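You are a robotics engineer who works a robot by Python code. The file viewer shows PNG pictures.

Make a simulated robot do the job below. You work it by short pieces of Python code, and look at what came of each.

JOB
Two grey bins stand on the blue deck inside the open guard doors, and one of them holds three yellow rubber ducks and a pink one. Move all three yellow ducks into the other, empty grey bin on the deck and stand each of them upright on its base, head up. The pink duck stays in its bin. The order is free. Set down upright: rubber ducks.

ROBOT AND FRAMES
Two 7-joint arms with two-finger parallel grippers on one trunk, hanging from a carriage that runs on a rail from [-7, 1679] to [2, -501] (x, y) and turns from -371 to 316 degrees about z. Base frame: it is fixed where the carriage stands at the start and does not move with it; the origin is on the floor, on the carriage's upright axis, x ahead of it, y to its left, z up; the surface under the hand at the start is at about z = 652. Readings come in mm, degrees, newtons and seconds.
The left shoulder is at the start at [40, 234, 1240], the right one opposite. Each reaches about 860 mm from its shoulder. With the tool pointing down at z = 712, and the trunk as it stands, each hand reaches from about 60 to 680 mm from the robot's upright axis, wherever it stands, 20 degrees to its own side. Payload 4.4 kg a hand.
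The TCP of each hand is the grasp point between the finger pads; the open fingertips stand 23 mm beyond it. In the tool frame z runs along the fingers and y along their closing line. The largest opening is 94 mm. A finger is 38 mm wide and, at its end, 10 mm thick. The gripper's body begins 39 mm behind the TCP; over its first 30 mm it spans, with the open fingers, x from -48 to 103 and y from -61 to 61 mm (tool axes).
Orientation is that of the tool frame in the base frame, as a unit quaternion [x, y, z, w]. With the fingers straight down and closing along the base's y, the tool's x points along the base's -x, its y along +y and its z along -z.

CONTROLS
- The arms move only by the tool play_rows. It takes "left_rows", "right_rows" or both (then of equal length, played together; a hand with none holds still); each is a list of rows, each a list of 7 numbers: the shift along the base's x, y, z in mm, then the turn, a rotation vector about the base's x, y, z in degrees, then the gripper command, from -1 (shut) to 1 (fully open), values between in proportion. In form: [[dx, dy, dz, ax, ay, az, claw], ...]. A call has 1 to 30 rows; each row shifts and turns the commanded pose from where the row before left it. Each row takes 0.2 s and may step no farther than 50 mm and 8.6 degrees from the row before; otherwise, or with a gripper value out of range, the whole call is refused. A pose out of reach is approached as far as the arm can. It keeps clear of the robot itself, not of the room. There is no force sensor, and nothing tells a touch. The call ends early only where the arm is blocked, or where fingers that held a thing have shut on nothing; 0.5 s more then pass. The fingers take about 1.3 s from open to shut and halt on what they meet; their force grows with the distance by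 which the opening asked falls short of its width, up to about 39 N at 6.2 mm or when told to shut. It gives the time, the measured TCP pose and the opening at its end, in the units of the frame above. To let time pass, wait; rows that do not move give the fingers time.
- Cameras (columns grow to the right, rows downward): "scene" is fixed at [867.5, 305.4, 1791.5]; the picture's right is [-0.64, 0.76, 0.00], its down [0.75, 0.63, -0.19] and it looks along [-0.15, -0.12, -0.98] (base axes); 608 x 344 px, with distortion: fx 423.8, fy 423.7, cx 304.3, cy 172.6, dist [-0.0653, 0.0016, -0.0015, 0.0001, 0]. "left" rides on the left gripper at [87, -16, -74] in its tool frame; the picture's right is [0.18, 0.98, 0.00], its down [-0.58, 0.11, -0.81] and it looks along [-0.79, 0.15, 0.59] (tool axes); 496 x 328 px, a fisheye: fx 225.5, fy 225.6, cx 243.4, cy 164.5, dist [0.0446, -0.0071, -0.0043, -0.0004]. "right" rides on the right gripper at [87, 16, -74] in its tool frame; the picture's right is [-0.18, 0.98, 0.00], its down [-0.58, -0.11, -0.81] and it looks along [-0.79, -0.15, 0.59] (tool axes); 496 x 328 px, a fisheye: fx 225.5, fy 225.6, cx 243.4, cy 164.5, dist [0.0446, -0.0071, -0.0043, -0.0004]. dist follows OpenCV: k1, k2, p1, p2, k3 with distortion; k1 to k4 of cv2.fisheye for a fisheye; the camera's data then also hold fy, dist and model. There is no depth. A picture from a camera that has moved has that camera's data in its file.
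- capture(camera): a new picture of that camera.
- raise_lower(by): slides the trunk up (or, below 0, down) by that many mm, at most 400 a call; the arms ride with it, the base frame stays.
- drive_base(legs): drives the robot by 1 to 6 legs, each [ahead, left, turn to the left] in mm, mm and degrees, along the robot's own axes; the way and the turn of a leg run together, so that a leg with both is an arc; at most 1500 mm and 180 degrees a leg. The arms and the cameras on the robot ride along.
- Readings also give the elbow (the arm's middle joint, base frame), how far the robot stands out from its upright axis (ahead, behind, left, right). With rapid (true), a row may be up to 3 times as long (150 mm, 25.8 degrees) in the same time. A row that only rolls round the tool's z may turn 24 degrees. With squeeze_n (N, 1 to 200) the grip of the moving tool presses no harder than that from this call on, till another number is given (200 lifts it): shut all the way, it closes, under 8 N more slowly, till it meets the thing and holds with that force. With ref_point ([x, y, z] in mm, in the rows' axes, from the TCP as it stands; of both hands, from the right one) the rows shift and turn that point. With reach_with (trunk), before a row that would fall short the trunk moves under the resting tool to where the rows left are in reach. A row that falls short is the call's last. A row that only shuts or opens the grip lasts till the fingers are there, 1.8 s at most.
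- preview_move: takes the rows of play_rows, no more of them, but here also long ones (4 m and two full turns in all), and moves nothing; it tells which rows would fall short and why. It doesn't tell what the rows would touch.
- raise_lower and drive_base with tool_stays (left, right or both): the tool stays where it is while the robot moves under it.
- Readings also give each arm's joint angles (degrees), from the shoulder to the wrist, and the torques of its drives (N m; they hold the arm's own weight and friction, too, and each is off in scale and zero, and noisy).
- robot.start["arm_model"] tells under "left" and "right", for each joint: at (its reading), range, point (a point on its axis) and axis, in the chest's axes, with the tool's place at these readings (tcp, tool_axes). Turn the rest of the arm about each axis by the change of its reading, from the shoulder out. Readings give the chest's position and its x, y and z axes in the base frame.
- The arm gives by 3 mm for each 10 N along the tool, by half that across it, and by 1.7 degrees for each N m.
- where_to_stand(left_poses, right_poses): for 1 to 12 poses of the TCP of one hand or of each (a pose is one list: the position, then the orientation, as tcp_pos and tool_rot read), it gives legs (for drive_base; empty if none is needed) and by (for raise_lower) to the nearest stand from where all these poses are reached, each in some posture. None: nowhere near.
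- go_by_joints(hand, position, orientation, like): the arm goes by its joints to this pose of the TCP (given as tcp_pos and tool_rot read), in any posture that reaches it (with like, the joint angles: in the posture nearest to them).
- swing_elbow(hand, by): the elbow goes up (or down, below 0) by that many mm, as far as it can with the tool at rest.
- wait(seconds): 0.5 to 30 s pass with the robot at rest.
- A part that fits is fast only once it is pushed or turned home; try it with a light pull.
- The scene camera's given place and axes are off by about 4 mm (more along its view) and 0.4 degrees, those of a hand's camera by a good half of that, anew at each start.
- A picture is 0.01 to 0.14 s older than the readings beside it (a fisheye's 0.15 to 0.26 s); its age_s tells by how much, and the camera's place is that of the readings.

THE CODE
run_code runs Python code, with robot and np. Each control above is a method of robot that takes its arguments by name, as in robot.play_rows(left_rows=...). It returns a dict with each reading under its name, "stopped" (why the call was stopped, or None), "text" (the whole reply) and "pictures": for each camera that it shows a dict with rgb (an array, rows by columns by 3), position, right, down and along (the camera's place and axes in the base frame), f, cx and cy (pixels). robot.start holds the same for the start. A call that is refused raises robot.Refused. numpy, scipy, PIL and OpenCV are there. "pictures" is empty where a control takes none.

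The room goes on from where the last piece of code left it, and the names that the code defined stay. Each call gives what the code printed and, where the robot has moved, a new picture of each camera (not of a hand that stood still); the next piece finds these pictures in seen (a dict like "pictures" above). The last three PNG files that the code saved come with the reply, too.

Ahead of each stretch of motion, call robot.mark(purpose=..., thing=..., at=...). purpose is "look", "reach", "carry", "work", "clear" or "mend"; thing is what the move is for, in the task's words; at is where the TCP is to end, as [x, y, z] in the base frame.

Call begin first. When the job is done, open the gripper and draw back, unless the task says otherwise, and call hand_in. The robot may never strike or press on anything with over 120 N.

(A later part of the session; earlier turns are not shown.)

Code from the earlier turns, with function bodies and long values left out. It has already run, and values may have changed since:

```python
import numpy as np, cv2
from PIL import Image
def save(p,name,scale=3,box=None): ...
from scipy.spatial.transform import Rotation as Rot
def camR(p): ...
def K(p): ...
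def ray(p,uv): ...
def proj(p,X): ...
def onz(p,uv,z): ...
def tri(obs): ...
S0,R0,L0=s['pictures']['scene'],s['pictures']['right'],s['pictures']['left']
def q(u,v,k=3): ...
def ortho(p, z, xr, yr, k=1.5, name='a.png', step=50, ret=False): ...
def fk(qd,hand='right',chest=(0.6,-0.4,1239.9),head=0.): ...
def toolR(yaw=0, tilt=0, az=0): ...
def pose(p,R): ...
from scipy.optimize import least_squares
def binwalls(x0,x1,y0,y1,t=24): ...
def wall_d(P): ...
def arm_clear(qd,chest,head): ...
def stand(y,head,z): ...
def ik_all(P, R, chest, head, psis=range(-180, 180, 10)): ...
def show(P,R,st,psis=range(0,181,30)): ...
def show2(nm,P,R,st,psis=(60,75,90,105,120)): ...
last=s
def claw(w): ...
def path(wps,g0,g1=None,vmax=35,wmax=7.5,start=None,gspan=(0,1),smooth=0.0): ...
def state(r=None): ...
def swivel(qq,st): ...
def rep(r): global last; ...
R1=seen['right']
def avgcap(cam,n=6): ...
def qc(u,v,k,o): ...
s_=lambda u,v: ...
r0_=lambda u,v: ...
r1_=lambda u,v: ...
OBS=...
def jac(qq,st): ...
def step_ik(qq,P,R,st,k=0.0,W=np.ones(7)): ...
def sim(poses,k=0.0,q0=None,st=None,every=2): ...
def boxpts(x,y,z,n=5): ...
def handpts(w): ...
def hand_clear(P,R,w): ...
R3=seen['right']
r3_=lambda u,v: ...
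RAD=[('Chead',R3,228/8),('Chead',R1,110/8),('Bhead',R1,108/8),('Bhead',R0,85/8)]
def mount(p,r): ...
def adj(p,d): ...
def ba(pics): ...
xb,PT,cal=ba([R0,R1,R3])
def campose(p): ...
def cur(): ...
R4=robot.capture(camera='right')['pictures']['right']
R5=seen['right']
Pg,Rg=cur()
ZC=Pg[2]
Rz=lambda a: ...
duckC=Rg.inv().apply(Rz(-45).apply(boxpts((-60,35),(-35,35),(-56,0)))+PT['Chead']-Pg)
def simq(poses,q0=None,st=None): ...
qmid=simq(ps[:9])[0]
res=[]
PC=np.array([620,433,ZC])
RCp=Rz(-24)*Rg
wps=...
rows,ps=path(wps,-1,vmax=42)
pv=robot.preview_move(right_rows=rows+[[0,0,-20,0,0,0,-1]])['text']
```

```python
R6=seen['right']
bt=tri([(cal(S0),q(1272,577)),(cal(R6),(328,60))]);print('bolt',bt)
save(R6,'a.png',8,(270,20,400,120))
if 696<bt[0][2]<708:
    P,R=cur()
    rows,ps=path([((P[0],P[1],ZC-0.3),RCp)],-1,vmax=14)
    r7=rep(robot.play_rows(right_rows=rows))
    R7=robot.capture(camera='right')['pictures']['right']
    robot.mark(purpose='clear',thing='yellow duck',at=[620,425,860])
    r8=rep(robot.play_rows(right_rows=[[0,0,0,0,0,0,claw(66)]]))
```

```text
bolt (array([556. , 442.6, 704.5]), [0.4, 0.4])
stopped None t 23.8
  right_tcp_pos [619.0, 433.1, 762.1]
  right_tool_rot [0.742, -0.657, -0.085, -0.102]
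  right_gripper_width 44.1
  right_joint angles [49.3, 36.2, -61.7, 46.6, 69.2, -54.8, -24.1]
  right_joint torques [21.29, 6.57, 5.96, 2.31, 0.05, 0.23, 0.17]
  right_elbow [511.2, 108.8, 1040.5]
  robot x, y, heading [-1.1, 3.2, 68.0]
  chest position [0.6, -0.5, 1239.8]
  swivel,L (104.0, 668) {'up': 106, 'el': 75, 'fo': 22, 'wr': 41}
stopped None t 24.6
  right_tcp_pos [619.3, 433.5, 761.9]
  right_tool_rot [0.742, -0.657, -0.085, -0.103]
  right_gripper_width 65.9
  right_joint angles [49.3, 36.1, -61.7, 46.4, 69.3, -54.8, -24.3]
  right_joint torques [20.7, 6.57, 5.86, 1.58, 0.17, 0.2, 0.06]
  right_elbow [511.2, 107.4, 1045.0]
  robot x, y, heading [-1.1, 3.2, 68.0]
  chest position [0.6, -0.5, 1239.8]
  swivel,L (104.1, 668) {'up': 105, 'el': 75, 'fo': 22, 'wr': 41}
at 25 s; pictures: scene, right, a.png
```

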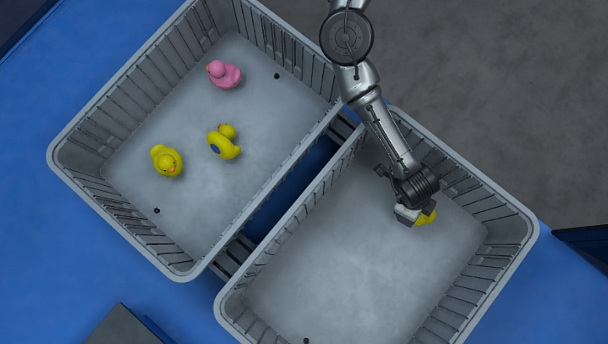

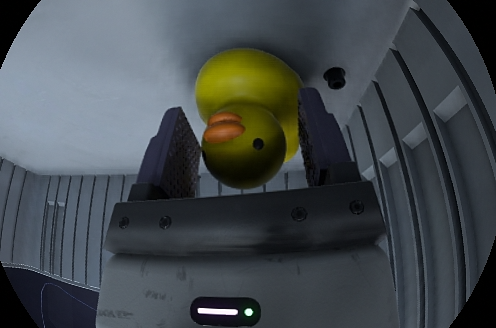

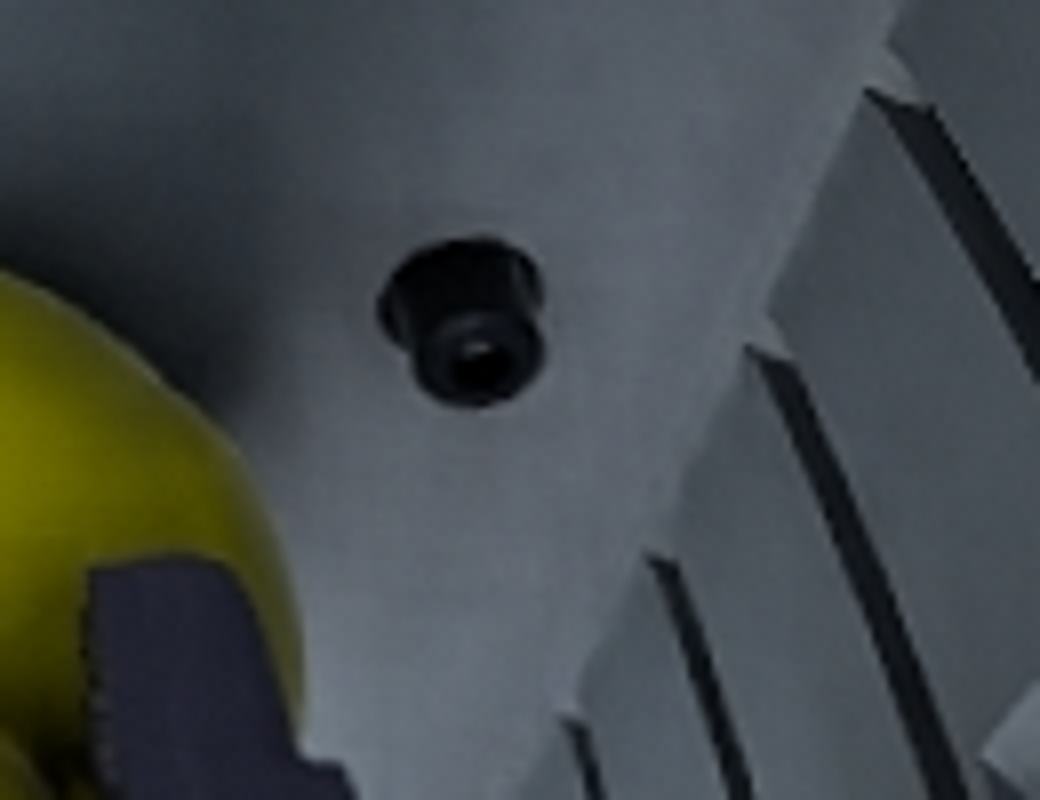

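```python
R8=seen['right']
def dmask(p):
    im=np.asarray(p['rgb']).astype(float);return (im[...,0]-im[...,2])/(im.sum(2)+30)
def contour(p,X,excl=None,thr=0.14,up=4):
    m=cv2.resize(dmask(p).astype(np.float32),None,fx=up,fy=up,interpolation=cv2.INTER_LINEAR)>thr
    cs,_=cv2.findContours(m.astype(np.uint8),cv2.RETR_EXTERNAL,cv2.CHAIN_APPROX_NONE)
    uv=(proj(p,X)+.5)*up;c=max(cs,key=lambda c:cv2.pointPolygonTest(c,(float(uv[0]),float(uv[1])),True))
    c=(c.reshape(-1,2)+.5)/up-.5;c=c[::max(1,len(c)//90)]
    if excl: c=c[~excl(c)]
    return c
# shape: origin at the head centre, x to the beak, z up
SH0=dict(r=22.6,bx=-9,bz=-37,ba=42,bb=33,bc=20,tx=-43,tz=-22,ta=10,tb=22,tc=18,tt=-20,wx=-17,wy=27,wz=-35,wa=22,wb=8,wc=11,kx=19,kz=1,ka=10,kb=11,kc=4,lx=18,lz=-4.5)
def ells(h):
    I=np.eye(3)
    return [((0,0,0),(h['r'],)*3,I),((h['bx'],0,h['bz']),(h['ba'],h['bb'],h['bc']),I),((h['tx'],0,h['tz']),(h['ta'],h['tb'],h['tc']),Rot.from_euler('y',h['tt'],degrees=True).as_matrix()),
    ((h['wx'],h['wy'],h['wz']),(h['wa'],h['wb'],h['wc']),I),((h['wx'],-h['wy'],h['wz']),(h['wa'],h['wb'],h['wc']),I),((h['kx'],0,h['kz']),(h['ka'],h['kb'],h['kc']),I),((h['lx'],0,h['lz']),(h['ka'],h['kb']*.9,h['kc']*.8),I)]
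def sil(p,D,H,Rd,h):
    o=Rd.T@(p['position']-H);d=D@Rd;out=[]
    for c,a,E in ells(h):
        a=np.array(a);oo=((o-c)@E)/a;dd=(d@E)/a;t=-(dd@oo)/(dd*dd).sum(1);x=oo+t[:,None]*dd;n=np.linalg.norm(x,axis=1)
        out.append((n-1)/np.linalg.norm(x/n[:,None]/a,axis=1))
    return np.min(out,0)
def drawfit(p,H,Rd,h,k=6,half=45):
    c=proj(p,H+Rd@[-10,0,-20]);x0,y0=int(c[0]-half),int(c[1]-half);k=max(1,int(480/(2*half)))
    im=np.array(Image.fromarray(np.asarray(p['rgb']).astype(np.uint8)).crop((x0,y0,x0+2*half,y0+2*half)).resize((480,480),Image.BICUBIC));k=480/(2*half)
    uu,vv=np.meshgrid(np.arange(480),np.arange(480));D=ray(p,np.c_[(uu.ravel()+.5)/k-.5+x0,(vv.ravel()+.5)/k-.5+y0])
    m=(sil(p,D,H,Rd,h)<0).reshape(480,480).astype(np.uint8);cs,_=cv2.findContours(m,cv2.RETR_LIST,cv2.CHAIN_APPROX_NONE);cv2.drawContours(im,cs,-1,(255,0,0),1);return im
OBS['Chead'].append((R4,q(735,432)));OBS['Ceye'].append((R4,q(780,423)));RAD.append(('Chead',R4,127/3))
OBS['bolt2']=[(S0,q(1272,577)),(R6,qc(468,325,8,(270,20)))]
xb,PT,cal=ba([R0,R1,R3,R4,R6])
V={'C':[(R1,None),(R3,None),(R4,lambda c:c[:,0]>295)],'B':[(S0,None),(R0,None),(R1,None)],'A':[(S0,None),(R0,lambda c:c[:,1]>190)]}
def fitducks(V,init):
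    dat=[(k,cal(p),ray(cal(p),contour(cal(p),init[k][:3],ex))) for k in V for p,ex in V[k]];ks=list(V);sk=list(SH0);s0=np.array([SH0[k] for k in sk],float)
    def un(x): return dict(zip(sk,x[:len(sk)])),{k:x[len(sk)+6*i:len(sk)+6*i+6] for i,k in enumerate(ks)}
    def f(x):
        h,po=un(x);r=[(x[:len(sk)]-s0)/3]
        for j,(k,p,D) in enumerate(dat):
            mmpx=np.linalg.norm(p['position']-po[k][:3])/p['f']
            r.append((sil(p,D,po[k][:3],Rot.from_euler('ZYX',po[k][3:],degrees=True).as_matrix(),h)-x[-1]*mmpx)/(.5+.5*mmpx))
        for k in ks:
            r.append((po[k][:3]-init[k][:3])/.7)
            if k!='B': r.append(po[k][4:]/.3)
        return np.concatenate(r)
    o=least_squares(f,np.r_[s0,np.concatenate([init[k] for k in ks]),0],loss='soft_l1');h,po=un(o.x)
    print({k:round(v,1) for k,v in h.items()},o.x[-1],o.cost);print({k:v.round(1) for k,v in po.items()})
    ims=[drawfit(p,po[k][:3],Rot.from_euler('ZYX',po[k][3:],degrees=True).as_matrix(),h,half=int(65*p['f']/np.linalg.norm(p['position']-po[k][:3]))) for k,p,D in dat]
    while len(ims)%4: ims.append(ims[0]*0)
    Image.fromarray(np.vstack([np.hstack(ims[i:i+4]) for i in range(0,len(ims),4)])).save('a.png');return h,po
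init={'C':np.r_[PT['Chead'],-45,0,0],'B':np.r_[PT['Bhead'],-90,0,110],'A':np.r_[PT['Ahead'],82,0,0]}
SH,PO=fitducks(V,init)
```

```text
cost 33.6 dof 43 scene [-0.71  1.4  10.36 -0.52 -0.13  0.11] hand [ 0.32  0.22 -0.26  0.15  0.08 -0.  ] rad,tip [22.3 17.9]
Bhead [764.2 -47.5 726.9] [1.1 0.9 1.9]
Beye [752.1 -60.7 736.4] [1.1 0.9 1.9]
Chead [767.1  85.7 757.1] [0.6 0.8 0.9]
Ceye [768.2  64.9 765.6] [0.6 0.8 0.8]
Abeak [926.8 -78.5 755. ] [1.5 1.2 1.9]
bolt [1034.6  -56.5  700.3] [1.9 1.4 2.3]
Phead [ 658.4 -171.9  756.4] [1.1 1.2 2. ]
Ceye2 [788.6  85.2 765.3] [0.6 1.2 1.3]
Ahead [ 924.1 -101.9  754.3] [1.5 1.4 2.2]
bolt2 [557.5 440.4 707.6] [1.7 2.8 3.5]
{'r': np.float64(21.8), 'bx': np.float64(-13.2), 'bz': np.float64(-36.9), 'ba': np.float64(42.0), 'bb': np.float64(33.7), 'bc': np.float64(19.7), 'tx': np.float64(-45.9), 'tz': np.float64(-25.1), 'ta': np.float64(11.5), 'tb': np.float64(22.8), 'tc': np.float64(19.6), 'tt': np.float64(-28.0), 'wx': np.float64(-16.7), 'wy': np.float64(23.1), 'wz': np.float64(-33.9), 'wa': np.float64(25.4), 'wb': np.float64(10.6), 'wc': np.float64(12.1), 'kx': np.float64(18.9), 'kz': np.float64(3.0), 'ka': np.float64(9.3), 'kb': np.float64(10.4), 'kc': np.float64(3.9), 'lx': np.float64(17.1), 'lz': np.float64(-2.9)} 0.38394125609441965 185.32611802500597
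{'C': array([ 7.674e+02,  8.600e+01,  7.558e+02, -4.520e+01,  4.000e-01,
       -4.000e-01]), 'B': array([766. , -47.5, 725.9, -94. , -11.9, 112.5]), 'A': array([ 9.236e+02, -1.018e+02,  7.535e+02,  8.230e+01, -1.000e-01,
        1.000e-01])}
at 25 s; pictures: a.png
```

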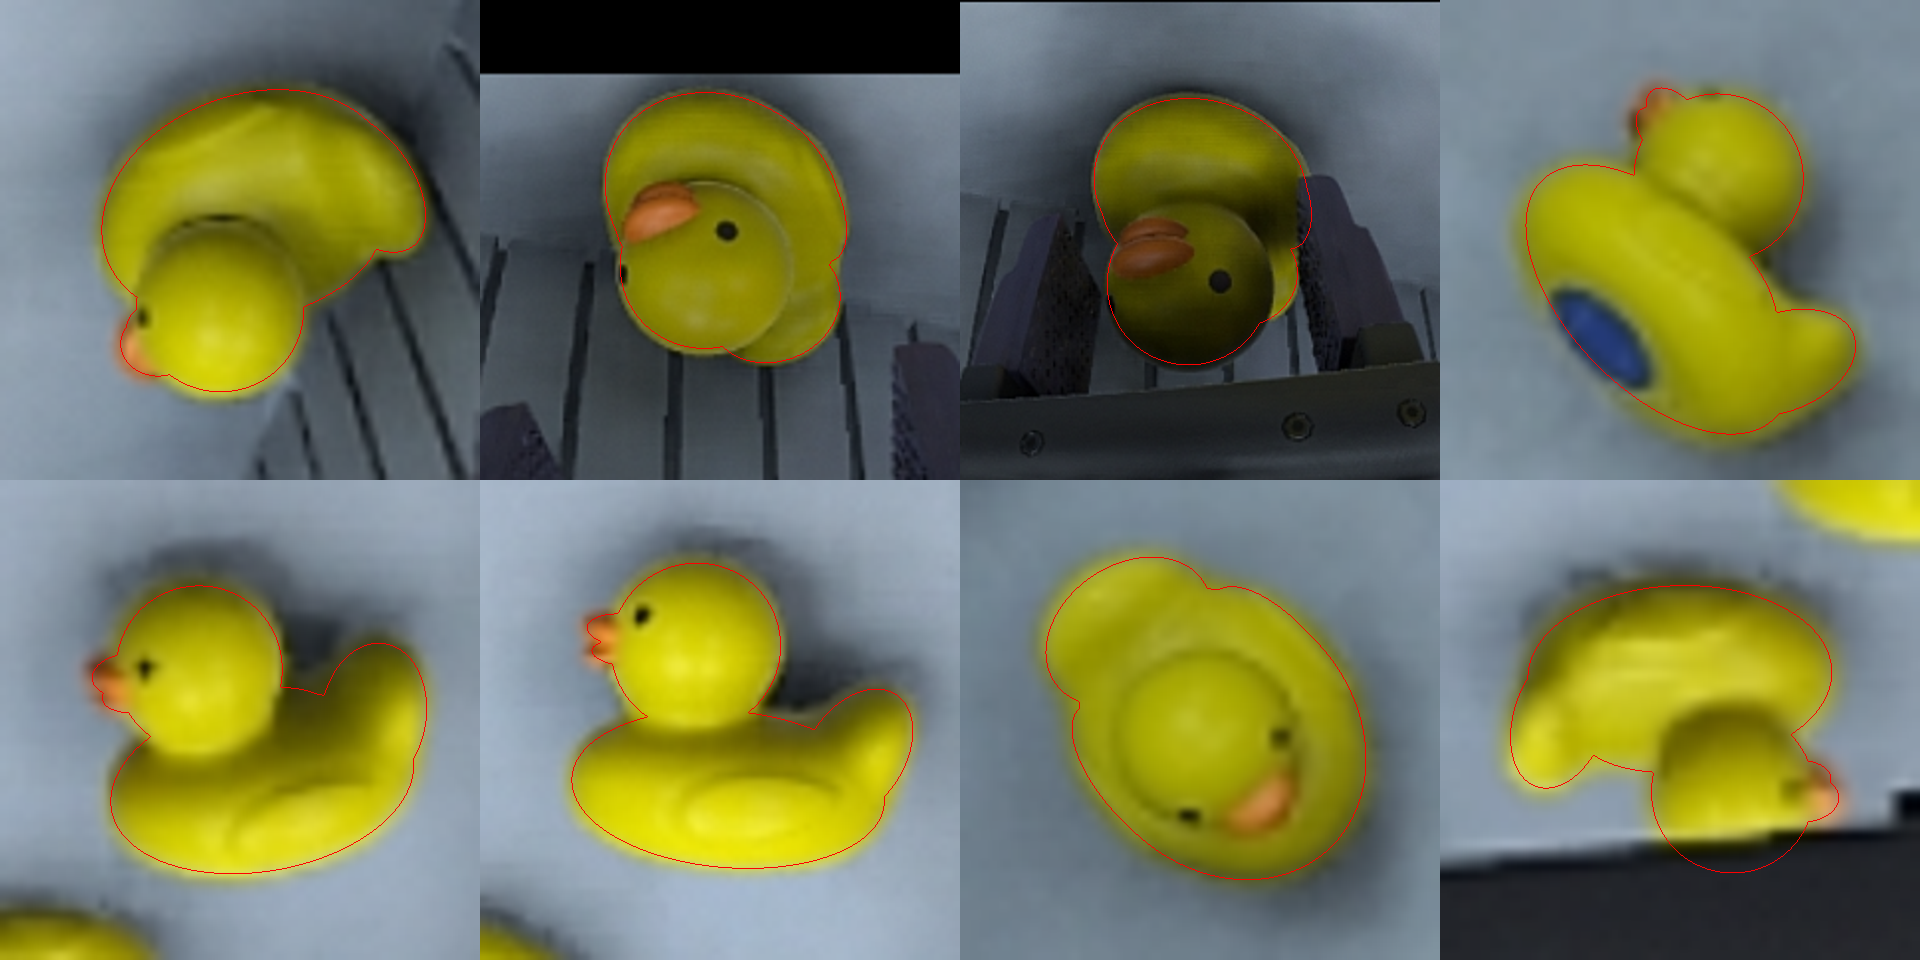

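```python
np.set_printoptions(suppress=True,linewidth=160)
ZF=700.
def duck_sd(X,H,Rd,h=None,skip_head=False):
    h=h or SH;x=(X-H)@Rd;out=[]
    for i,(c,a,E) in enumerate(ells(h)):
        if skip_head and i in (0,5,6): continue
        a=np.array(a);u=((x-c)@E)/a;n=np.linalg.norm(u,axis=1);out.append((n-1)*n/np.linalg.norm(u/a,axis=1))
    return np.min(out,0)
def fingpts(w): return np.r_[boxpts((-18.5,18.5),(w/2,w/2+10),(-5,23),9),boxpts((-18.5,18.5),(-w/2-10,-w/2),(-5,23),9),boxpts((-20,20),(w/2,w/2+14),(-40,-2),7),boxpts((-20,20),(-w/2-14,-w/2),(-40,-2),7)]
def RD(k): return Rot.from_euler('ZYX',PO[k][3:],degrees=True).as_matrix()
HA=np.array([923.8,-101.8,755.])
for yaw,t,az,d in [(112,21,-40,9),(112,18,-35,9),(115,24,-45,10),(105,16,-25,9)]:
    RA=toolR(yaw,t,az);GA=HA-d*RA.as_matrix()[:,2]
    print(yaw,t,az,'wrist',(GA-162*RA.as_matrix()[:,2]).round(0),'body clr',[duck_sd(RA.apply(fingpts(w))+GA,HA,RD('A'),skip_head=True).min().round(1) for w in (66,44)],'all',duck_sd(RA.apply(fingpts(44))+GA,HA,RD('A')).min().round(1),hand_clear(GA,RA,66))
RA=toolR(112,21,-40);GA=HA-9*RA.as_matrix()[:,2]
P,R=cur()
topA=GA+[-15,13,205]
rows,ps=path([((622,420,860),R),((660,350,960),toolR(100,10,65)),((800,110,980),toolR(106,13,-5)),(topA,RA)],claw(66),vmax=45)
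print([(min(v[0] for v in hand_clear(P,R,66).values())) for P,R in ps])
qq=sim(ps)
st=stand(0,68,1105)
qq=sim(path([(GA,RA)],0,start=(topA-[0,0,135],RA))[1],q0=qq,st=st)
print('--- carry A')
for yc,zt in ((230,1340),):
    st=stand(yc,68,zt);Pl=GA+[0,yc,zt-1105]
    RAp=Rz(55)*RA;PA=np.array([720,520,GA[2]])
    q2=sim(path([((780,400,990),Rz(40)*RA),(PA+[0,0,110],RAp),(PA,RAp)],0,start=(Pl,RA),vmax=45)[1],q0=qq,st=st,every=4)
    print('--- to B')
    RB=toolR(0,40,0);GB=np.array([756,-47,736.])
    q3=sim(path([((715,510,900),RAp),((720,250,985),toolR(100,25,0)),((735,0,930),toolR(15,36,0)),(GB,RB)],0,start=(PA,RAp),vmax=45)[1],q0=q2,st=st,every=3)
    print('--- carry B')
    RBp=toolR(200,68,20);PB=np.array([880,390,762.])
    q4=sim(path([((760,-30,920),toolR(20,42,0)),((810,190,1010),toolR(100,55,10)),((870,370,930),toolR(180,66,20)),(PB,RBp)],0,start=(GB,RB),vmax=45)[1],q0=q3,st=st,every=3)
```

```text
112 21 -40 wrist [877. -62. 915.] body clr [np.float64(1.4), np.float64(0.8)] all 0.2 {'fing': (97, 28), 'body': (103, 81), 'neck': (138, 147), 'cam': (55, 143)}
112 18 -35 wrist [881. -71. 918.] body clr [np.float64(2.0), np.float64(1.5)] all 0.2 {'fing': (97, 29), 'body': (102, 83), 'neck': (132, 151), 'cam': (49, 139)}
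115 24 -45 wrist [874. -52. 912.] body clr [np.float64(2.2), np.float64(1.2)] all 0.3 {'fing': (97, 29), 'body': (104, 80), 'neck': (141, 143), 'cam': (63, 150)}
105 16 -25 wrist [881. -82. 919.] body clr [np.float64(1.7), np.float64(1.4)] all 0.2 {'fing': (97, 29), 'body': (103, 84), 'neck': (125, 153), 'cam': (42, 131)}
[44, 45, 39, 47, 75, 93, 62, 42, 44, 46, 48, 47, 56, 77, 102, 133, 146, 133, 127]
1 [620. 429. 813.] [ 51  42 -62  58  68 -60 -18] (103.2, 643) err 0 arm 56
3 [628. 407. 894.] [ 54  51 -61  72  69 -69 -13] (102.4, 603) err 0 arm 118
5 [655. 358. 957.] [ 57  59 -60  81  71 -78 -14] (100.4, 575) err 0 arm 173
7 [697. 285. 971.] [ 55  69 -61  85  72 -79 -19] (95.0, 559) err 0 arm 173
9 [741. 212. 977.] [ 53  78 -61  86  74 -77 -27] (88.7, 554) err 0 arm 179
11 [784. 138. 980.] [ 49  85 -63  85  77 -72 -35] (81.7, 560) err 0 arm 180
13 [826.  64. 979.] [ 47  91 -65  80  79 -68 -45] (74.6, 576) err 0 arm 186
15 [867. -11. 976.] [ 44  94 -68  72  82 -64 -57] (68.3, 604) err 0 arm 204
17 [900. -74. 970.] [ 42  93 -70  62  85 -62 -69] (63.7, 634) err 0 arm 225
18 [906. -87. 968.] [ 42  93 -71  59  85 -61 -71] (62.9, 640) err 0 arm 230
1 [915. -94. 795.] [ 40  89 -73  52  88 -57 -74] (59.3, 657) err 0 arm 126
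3 [ 921. -100.  763.] [ 38  84 -74  45  91 -54 -78] (57.0, 672) err 0 arm 104
--- carry A
3 [858. 250. 997.] [ 42  87 -73  70  75 -55 -69] (64.2, 609) err 0 arm 191
7 [779. 401. 990.] [ 47  77 -71  81  62 -62 -70] (77.2, 572) err 0 arm 228
11 [721. 517. 890.] [ 48  58 -73  68  54 -56 -77] (83.6, 617) err 0 arm 139
15 [720. 520. 763.] [ 43  39 -74  34  58 -39 -90] (83.5, 688) err 0 arm 77
--- to B
2 [716. 516. 862.] [ 46  55 -74  64  53 -53 -77] (82.5, 627) err 0 arm 121
5 [716. 448. 947.] [ 44  72 -71  87  53 -60 -57] (78.6, 552) err 0 arm 181
8 [717. 365. 971.] [ 39  84 -71  98  52 -57 -31] (69.0, 508) err 0 arm 188
11 [719. 279. 984.] [ 34  95 -75 105  50 -49  -5] (56.3, 479) err 0 arm 175
14 [722. 194. 983.] [ 33 103 -85 107  42 -39  25] (42.9, 468) err 0 arm 171
17 [724. 128. 975.] [ 39 107 -99 106  30 -31  56] (34.6, 472) err 0 arm 159
20 [728.  70. 962.] [  52  110 -116  103   17  -27   84] (31.2, 488) err 0 arm 153
23 [734.  10. 936.] [  74  114 -137   96    6  -24  107] (33.7, 518) err 0 arm 147
26 [747. -34. 824.] [ 115  126 -147   74    2  -17  103] (66.8, 596) err 127 arm 142
29 [756. -47. 736.] [ 142  137 -147   46   27   -4   60] (89.8, 668) err 119 arm 72
--- carry B
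2 [757. -43. 833.] [ 130  142 -144   70   33  -22   37] (86.1, 610) err 0 arm 72
5 [762. -19. 937.] [ 113  138 -135   89   30  -31   34] (79.8, 544) err 0 arm 145
8 [774.  35. 975.] [ 108  132 -133   96   22  -35   28] (76.0, 516) err 0 arm 158
11 [789. 102. 997.] [ 105  124 -134   99   15  -38   21] (72.5, 502) err 0 arm 151
14 [ 806.  173. 1009.] [ 104  114 -137   99    7  -41   14] (68.3, 503) err 0 arm 147
17 [ 825.  240. 1005.] [ 105  101 -145   95   -3  -44   13] (59.7, 522) err 0 arm 130
20 [843. 297. 988.] [  95   85 -147   87   -8  -45   12] (45.1, 553) err 0 arm 105
23 [860. 345. 960.] [  85   73 -147   76  -10  -44    5] (33.9, 591) err 0 arm 81
26 [874. 379. 894.] [  69   58 -147   56  -11  -42    2] (18.1, 647) err 0 arm 40
29 [880. 389. 777.] [  40   25 -147   49  -43  -74   83] (11.5, 662) err 417 arm -3
30 [880. 390. 762.] [ 170  147 -147  144 -105 -101 -124] (145.8, 280) err 727 arm 85
at 25 s; pictures: none, as the robot has not moved
```

```python
st=stand(0,68,1240);Pl=GA+[0,0,135]
res=[]
qm=simq(path([((895,-60,985),RA),((800,180,1005),Rz(20)*RA)],0,start=(Pl,RA),vmax=45)[1],qq,st)[0]
for x in (700,720,740,760):
  for y in (330,350,370,390):
    for a in (0,20,40,60):
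        P=np.array([x,y,GA[2]]);R=Rz(a)*RA
        q2,m,er=simq([(P+[0,0,200],R),(P+[0,0,100],R),(P,R)],qm,st)
        sw,L=swivel(q2,st);h=min(v[0] for v in hand_clear(P,R,64).values())
        if er<1 and L<686: res.append((min(m,h),x,y,a,round(m),h,sw,L))
for r in sorted(res,reverse=True)[:10]: print(r[1:])
RAp=Rz(20)*RA;PA=np.array([715,355,GA[2]])
q2=sim(path([((735,315,975),RAp),(PA+[0,0,110],RAp),(PA,RAp)],0,start=(np.array([800,180,1005.]),RAp),vmax=45)[1],q0=qm,st=st,every=4)
print('--- to B')
RB=toolR(0,42,0);GB=np.array([756,-47,736.])
q3=sim(path([((708,355,880),RAp),((715,190,975),toolR(90,25,-10)),((725,0,920),toolR(15,38,0)),(GB,RB)],0,start=(PA,RAp),vmax=45)[1],q0=q2,st=st,every=3)
print('--- lift B')
RBp=toolR(190,68,10);PB=np.array([880,510,762.])
for sg in (1,-1):
    q4=sim(path([((758,-47,830),RB),((800,-20,950),toolR(5+90*sg,55,5)),((860,60,1000),RBp)],0,start=(GB,RB),vmax=45)[1],q0=q3,st=st,every=4)
    q5=sim(path([(PB,RBp)],0,start=(np.array([860,510,1000.]),RBp),vmax=45)[1],q0=q4,st=stand(450,68,1240),every=3)
```

```text
(700, 390, 40, 27, 57, 100.5, 684)
(720, 370, 40, 20, 37, 99.1, 683)
(700, 390, 60, 18, 76, 98.2, 673)
(700, 370, 40, 18, 37, 98.1, 671)
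(740, 350, 40, 13, 17, 97.8, 684)
(720, 370, 60, 11, 56, 96.8, 674)
(720, 350, 40, 11, 17, 96.6, 671)
(700, 370, 60, 10, 56, 95.8, 661)
(700, 350, 40, 10, 17, 95.8, 659)
(720, 350, 20, 21, 5, 99.6, 685)
3 [744. 297. 985.] [ 60  61 -61  75  55 -92 -54] (100.0, 595) err 0 arm 188
7 [715. 355. 846.] [ 55  45 -65  55  49 -78 -52] (99.8, 650) err 0 arm 80
10 [715. 355. 763.] [ 52  36 -66  36  48 -66 -57] (99.5, 685) err 0 arm 22
--- to B
2 [709. 355. 859.] [ 55  46 -65  59  49 -81 -51] (99.9, 641) err 0 arm 90
5 [711. 292. 944.] [ 53  62 -59  82  52 -89 -31] (98.2, 571) err 0 arm 146
8 [714. 209. 973.] [ 45  76 -56  97  55 -86  -6] (90.2, 512) err 0 arm 162
11 [717. 142. 972.] [ 38  88 -57 106  54 -76  20] (78.2, 473) err 0 arm 158
14 [719.  90. 963.] [ 34  96 -62 111  50 -65  48] (67.1, 450) err 0 arm 149
17 [721.  44. 947.] [ 33 101 -71 113  42 -57  77] (57.2, 438) err 0 arm 145
20 [728. -11. 903.] [ 33 102 -83 111  25 -50 112] (46.1, 448) err 0 arm 107
23 [749. -40. 778.] [ 29  87 -93  92   8 -43 139] (34.0, 532) err 0 arm 61
25 [756. -47. 736.] [ 26  81 -95  83   5 -41 147] (30.4, 565) err 0 arm 67
--- lift B
3 [762. -46. 866.] [ 31  99 -89 102  15 -44 126] (38.6, 491) err 0 arm 97
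7 [773. -40. 907.] [ 28 102 -82 105  16 -46  96] (40.3, 478) err 0 arm 122
11 [784. -32. 928.] [ 23 104 -77 105  13 -46  70] (40.0, 476) err 0 arm 134
15 [799. -21. 949.] [ 18 105 -72 105   7 -48  46] (39.5, 478) err 0 arm 145
19 [819.   1. 974.] [ 12 105 -64 103   4 -50  19] (41.0, 485) err 0 arm 158
23 [838.  26. 990.] [  6 104 -55 100   4 -51 -11] (43.6, 497) err 0 arm 149
27 [855.  53. 999.] [  0 101 -45  97   3 -51 -42] (47.2, 514) err 0 arm 136
29 [ 860.   60. 1000.] [ -2 100 -43  95   2 -51 -49] (48.4, 519) err 0 arm 133
2 [867. 510. 916.] [ -2  86 -41  85  -7 -49 -52] (57.0, 560) err 0 arm 115
5 [877. 510. 800.] [  5  67 -41  63 -22 -41 -52] (69.5, 630) err 0 arm 98
7 [880. 510. 762.] [  8  60 -41  52 -29 -36 -49] (73.8, 656) err 0 arm 74
3 [762. -46. 868.] [ 32  99 -90 102  15 -43 138] (38.7, 490) err 0 arm 99
7 [775. -39. 910.] [ 39 103 -92 105  14 -43 164] (42.9, 478) err 0 arm 126
11 [787. -30. 932.] [  80  107 -119  105   14  -48  172] (59.7, 476) err 0 arm 137
15 [806. -15. 958.] [ 131  124 -139  105   12  -57  172] (97.9, 479) err 0 arm 129
19 [826.  10. 981.] [ 159  138 -137  102    8  -61  172] (130.8, 490) err 0 arm 26
23 [845.  38. 995.] [ 170  147 -132   99    4  -59  172] (148.0, 503) err 44 arm -8
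27 [ 860.   60. 1000.] [ 170  147 -130   97    3  -57  172] (149.1, 513) err 88 arm -8
2 [867. 510. 916.] [ 170  147 -130   87    0  -44  172] (147.8, 552) err 102 arm -17
5 [877. 510. 800.] [ 170  147 -129   70   -1  -27  172] (146.0, 611) err 163 arm -33
7 [880. 510. 762.] [ 170  147 -128   62    0  -20  172] (145.3, 632) err 188 arm -42
at 25 s; pictures: none, as the robot has not moved
```

```python
P,R=cur()
RA=toolR(112,20,-38);GA=HA-9*RA.as_matrix()[:,2]
topA=GA+[-15,13,205]
rows,ps=path([((622,420,860),R),((660,350,960),toolR(100,10,65)),((800,110,980),toolR(106,13,-5)),(topA,RA)],claw(66),vmax=45)
pv=robot.preview_move(right_rows=rows)['text'];print(len(rows),pv)
if pv.startswith('every'):
    robot.mark(purpose='reach',thing='far yellow duck',at=GA.round(0).tolist())
    r9=rep(robot.play_rows(right_rows=rows))
    R9=robot.capture(camera='right')['pictures']['right'];S9=robot.capture(camera='scene')['pictures']['scene']
    if r9['stopped'] is None and swivel(r9['right_joint angles'],state())[0]<85:
        r10=rep(robot.raise_lower(by=-135))
    save(R9,'a.png',3)
```

```text
19 every row is in reach
stopped None t 28.9
  right_tcp_pos [906.1, -86.2, 968.9]
  right_tool_rot [0.818, -0.549, 0.172, 0.013]
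  right_gripper_width 65.9
  right_joint angles [37.6, 93.2, -67.1, 58.3, 87.6, -60.9, -72.9]
  right_joint torques [5.89, 19.09, 6.53, -3.72, -0.34, 0.03, 0.02]
  right_elbow [586.6, -178.9, 1241.5]
  robot x, y, heading [-1.1, 3.2, 68.0]
  chest position [0.6, 0.1, 1239.4]
  swivel,L (62.2, 642) {'up': 296, 'el': 278, 'fo': 246, 'wr': 234}
stopped None t 31.1
  right_tcp_pos [906.0, -85.2, 835.1]
  right_tool_rot [0.818, -0.548, 0.172, 0.012]
  right_gripper_width 65.9
  right_joint angles [42.7, 93.1, -71.7, 58.4, 87.0, -61.2, -72.8]
  right_joint torques [5.71, 17.49, 6.75, -3.82, -0.17, 0.1, 0.1]
  right_elbow [583.7, -178.9, 1105.6]
  robot x, y, heading [-1.1, 3.2, 68.0]
  chest position [-1.3, 0.1, 1105.5]
  swivel,L (62.8, 642) {'up': 162, 'el': 146, 'fo': 149, 'wr': 151}
at 31 s; pictures: scene, right, left, a.png
```

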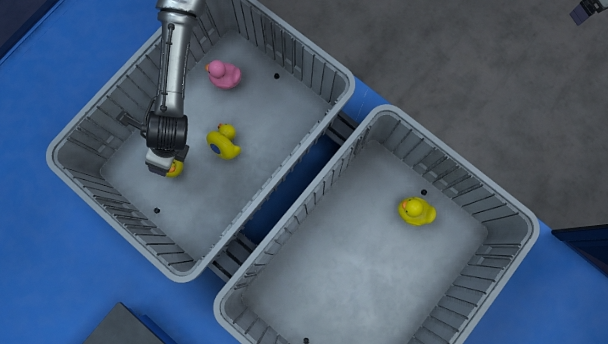

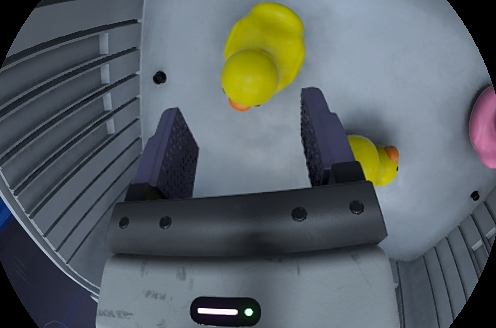

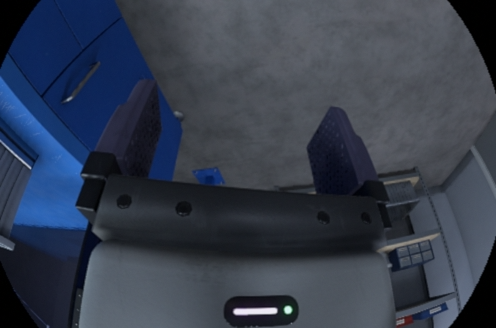

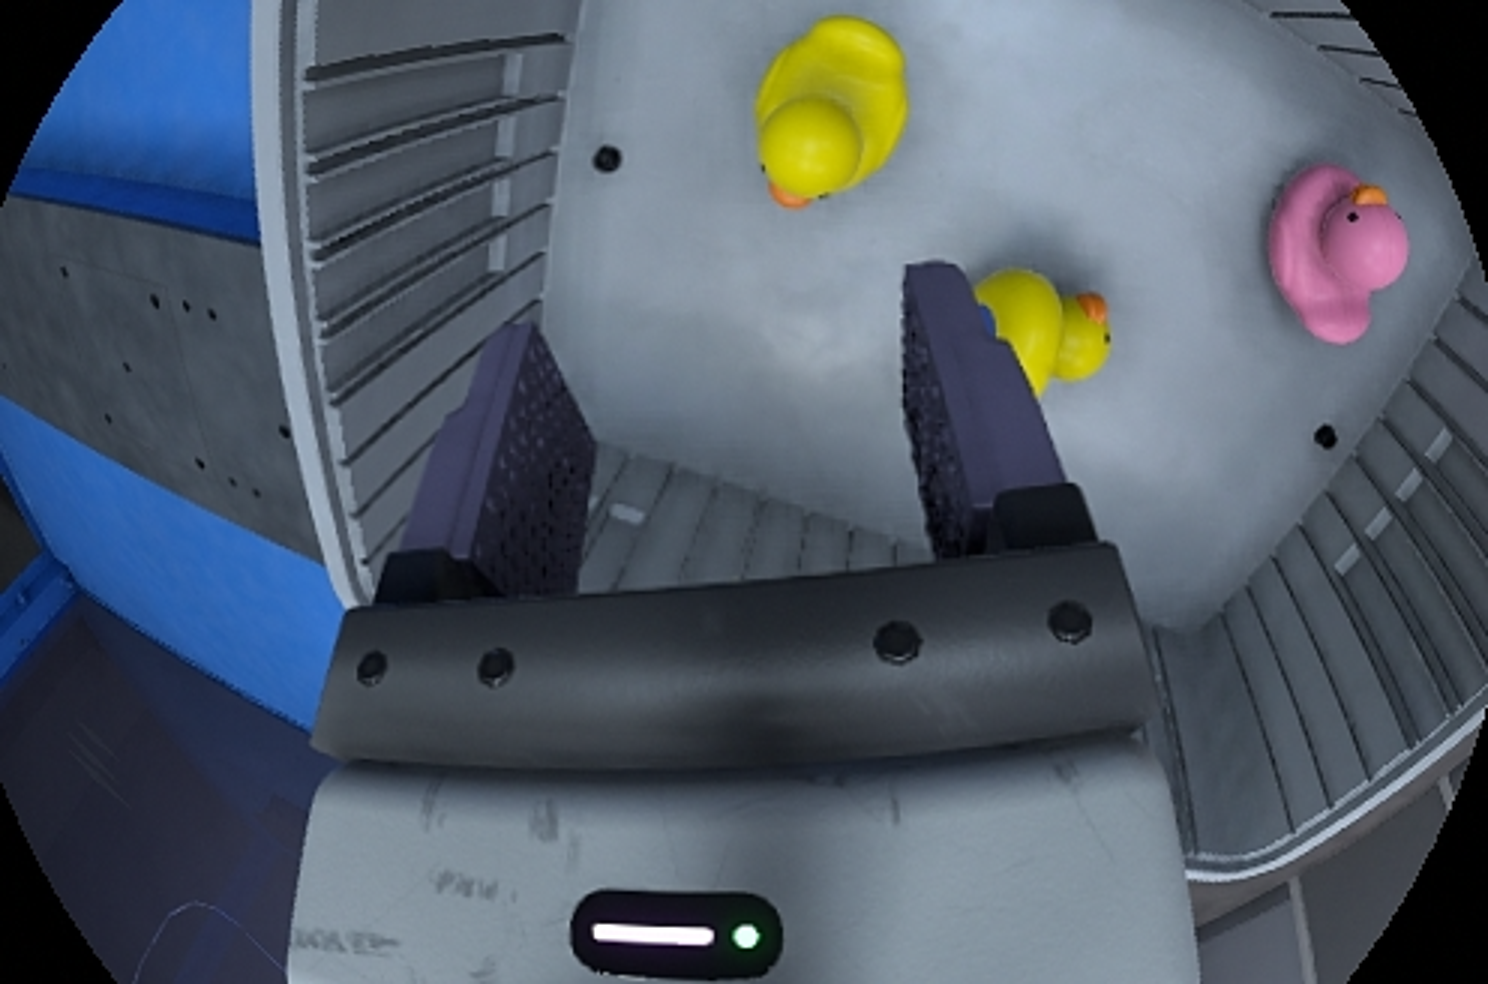

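```python
R10=seen['right'];S10=seen['scene']
save(R10,'a.png',5,(140,0,496,220))
save(R9,'b.png',5,(180,0,496,170))
save(S10,'c.png',8,(100,90,250,190))
```

```text
at 31 s; pictures: a.png, b.png, c.png
```

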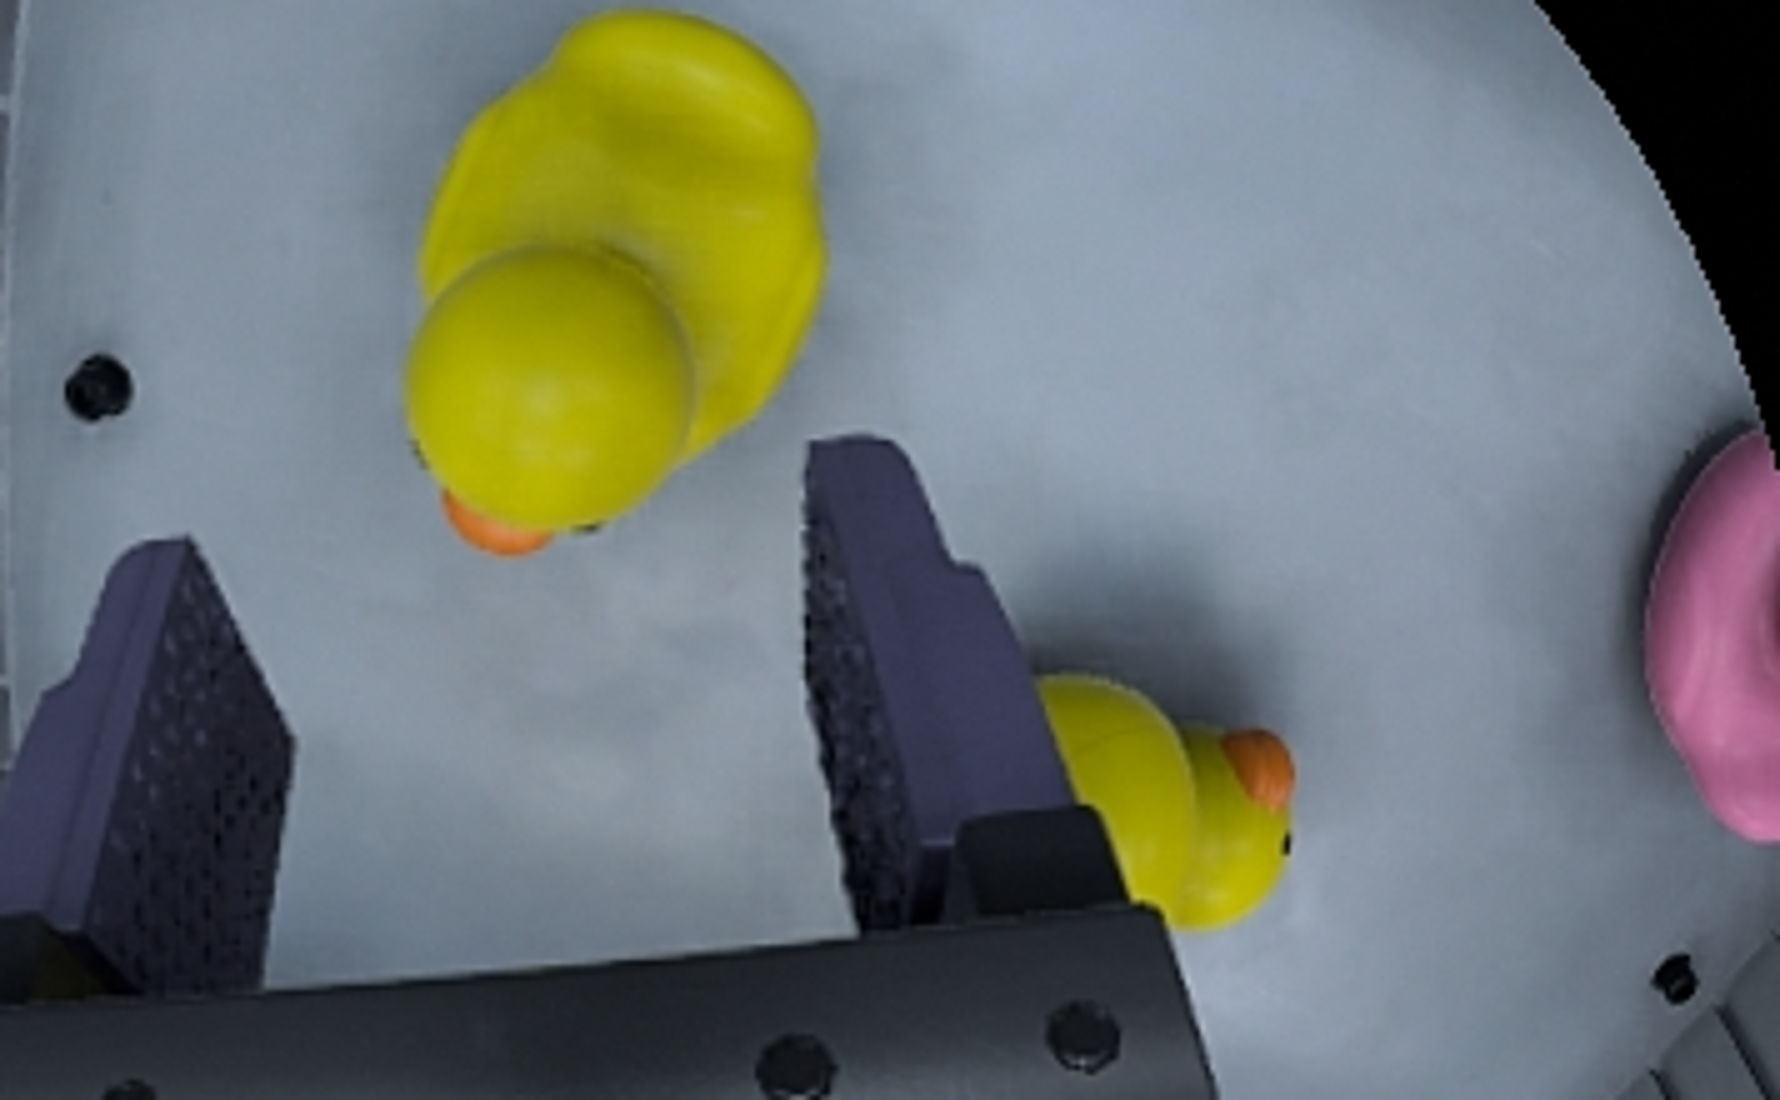

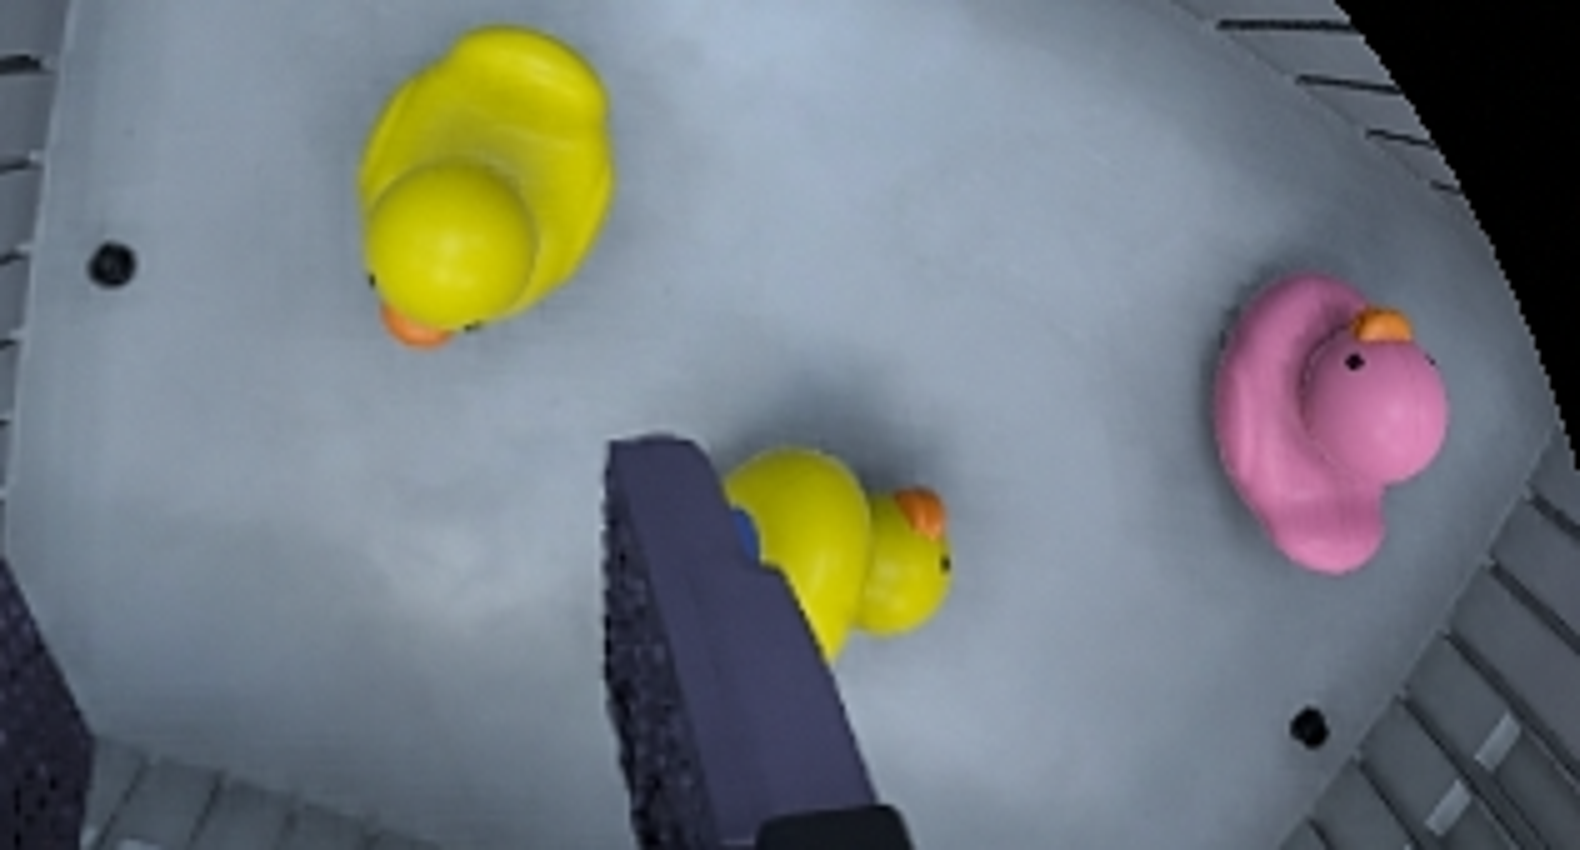

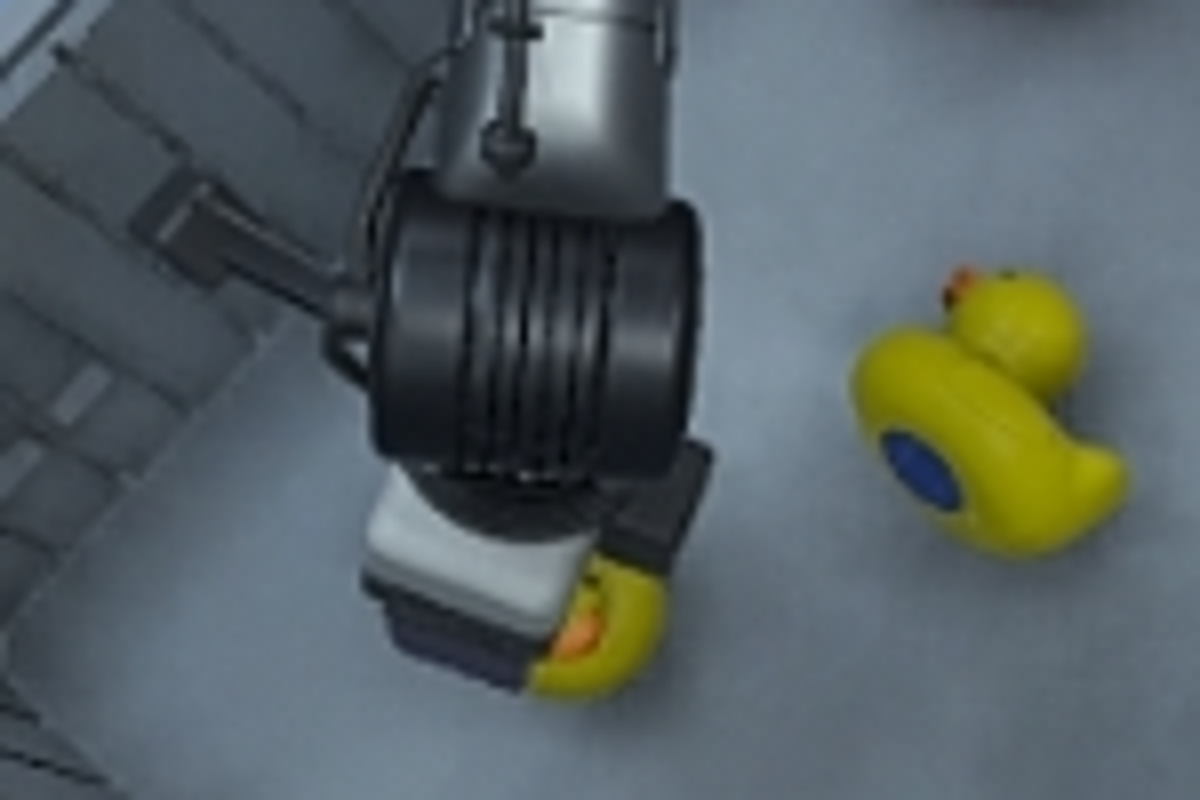

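```python
r10_=lambda u,v:(R10,qc(u,v,5,(140,0)));r9_=lambda u,v:(R9,qc(u,v,5,(180,0)))
OBS['Ahead']+=[r10_(551,388),r9_(452,246)];RAD+=[('Ahead',R10,144/5),('Ahead',R9,84/5)]
OBS['bolt']+=[r10_(99,387),r9_(112,264)]
OBS['bolt3']=[s_(1173,287),r10_(1675,979),r9_(1309,727)]
OBS['Beye']+=[r10_(1288,843),r9_(945,564)]
OBS['Phead']+=[r9_(1376,407)]
OBS['Peye']=[s_(634,258),r9_(1354,361)]
OBS['Aeye1']=[s_(279,1044),r10_(417,453),r9_(372,281)]
OBS['Aeye2']=[s_(352,981),r10_(588,528),r9_(472,326),r0_(753,864)]
xb,PT,cal=ba([R0,R1,R3,R4,R6,R9,R10])
print(cur()[0],campose(R10)[0])
```

```text
cost 50.9 dof 71 scene [-1.05  1.83 14.19 -0.49 -0.12  0.13] hand [ 0.22 -0.15 -0.23  0.04  0.18 -0.08] rad,tip [22.3 18. ]
Bhead [763.8 -46.8 727.9] [1.  0.7 1.6]
Beye [752.  -59.9 737.2] [0.6 0.6 1. ]
Chead [766.9  85.8 757.1] [0.5 0.7 0.8]
Ceye [768.   65.1 765.5] [0.5 0.7 0.8]
Abeak [925.6 -77.3 756.5] [1.2 0.9 1.6]
bolt [1032.3  -55.3  702.2] [1.1 0.8 1.8]
Phead [ 658.3 -170.8  757.7] [0.8 0.8 1.1]
Ceye2 [788.4  85.3 765.4] [0.6 1.1 1.2]
Ahead [ 922.3 -100.2  756.3] [0.6 0.6 1.4]
bolt2 [558.1 439.1 708.8] [1.5 2.4 3. ]
bolt3 [559.1 -57.3 704.3] [1.5 1.  1.8]
Peye [ 678.7 -177.4  764.4] [1.4 1.  2.2]
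Aeye1 [938.8 -87.  765.7] [0.7 0.8 1.7]
Aeye2 [910.2 -83.  764.8] [0.6 0.7 1.4]
[905.46427333 -86.25018523 834.85541548] [906.41771835 -86.56670886 834.01585764]
at 31 s; pictures: none, as the robot has not moved
```

```python
HA=PT['Ahead'].copy();GA=HA-9*RA.as_matrix()[:,2]
rows,ps=path([(GA,RA)],claw(66),vmax=22)
pv=robot.preview_move(right_rows=rows)['text'];print(GA,len(rows),pv)
if pv.startswith('every'):
    r11=rep(robot.play_rows(right_rows=rows))
    R11=robot.capture(camera='right')['pictures']['right']
    if r11['stopped'] is None: r12=rep(robot.play_rows(right_rows=[[0,0,0,0,0,0,-1]],squeeze_n=25))
    save(R11,'a.png',3)
```

```text
[919.83767216 -98.32597369 764.80372866] 6 every row is in reach
stopped None t 32.6
  right_tcp_pos [920.7, -98.1, 764.3]
  right_tool_rot [0.816, -0.551, 0.173, 0.012]
  right_gripper_width 65.9
  right_joint angles [38.0, 84.4, -74.5, 44.7, 92.9, -53.5, -78.7]
  right_joint torques [6.68, 19.49, 4.96, -4.01, -0.33, 0.11, 0.17]
  right_elbow [592.8, -144.3, 1060.5]
  robot x, y, heading [-1.1, 3.2, 68.0]
  chest position [-1.5, -0.0, 1105.4]
  swivel,L (56.8, 671) {'up': 126, 'el': 104, 'fo': 118, 'wr': 131}
stopped None t 34.2
  right_tcp_pos [920.6, -99.1, 764.1]
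  right_tool_rot [0.816, -0.551, 0.173, 0.013]
  right_gripper_width 44.4
  right_joint angles [38.1, 84.4, -74.4, 44.6, 92.9, -53.7, -78.9]
  right_joint torques [7.42, 17.96, 5.3, -4.68, -0.02, 0.02, 0.01]
  right_elbow [592.8, -144.3, 1060.5]
  robot x, y, heading [-1.1, 3.2, 68.0]
  chest position [-1.3, -0.0, 1105.5]
  swivel,L (57.0, 672) {'up': 126, 'el': 105, 'fo': 119, 'wr': 131}
at 34 s; pictures: scene, right, a.png
```

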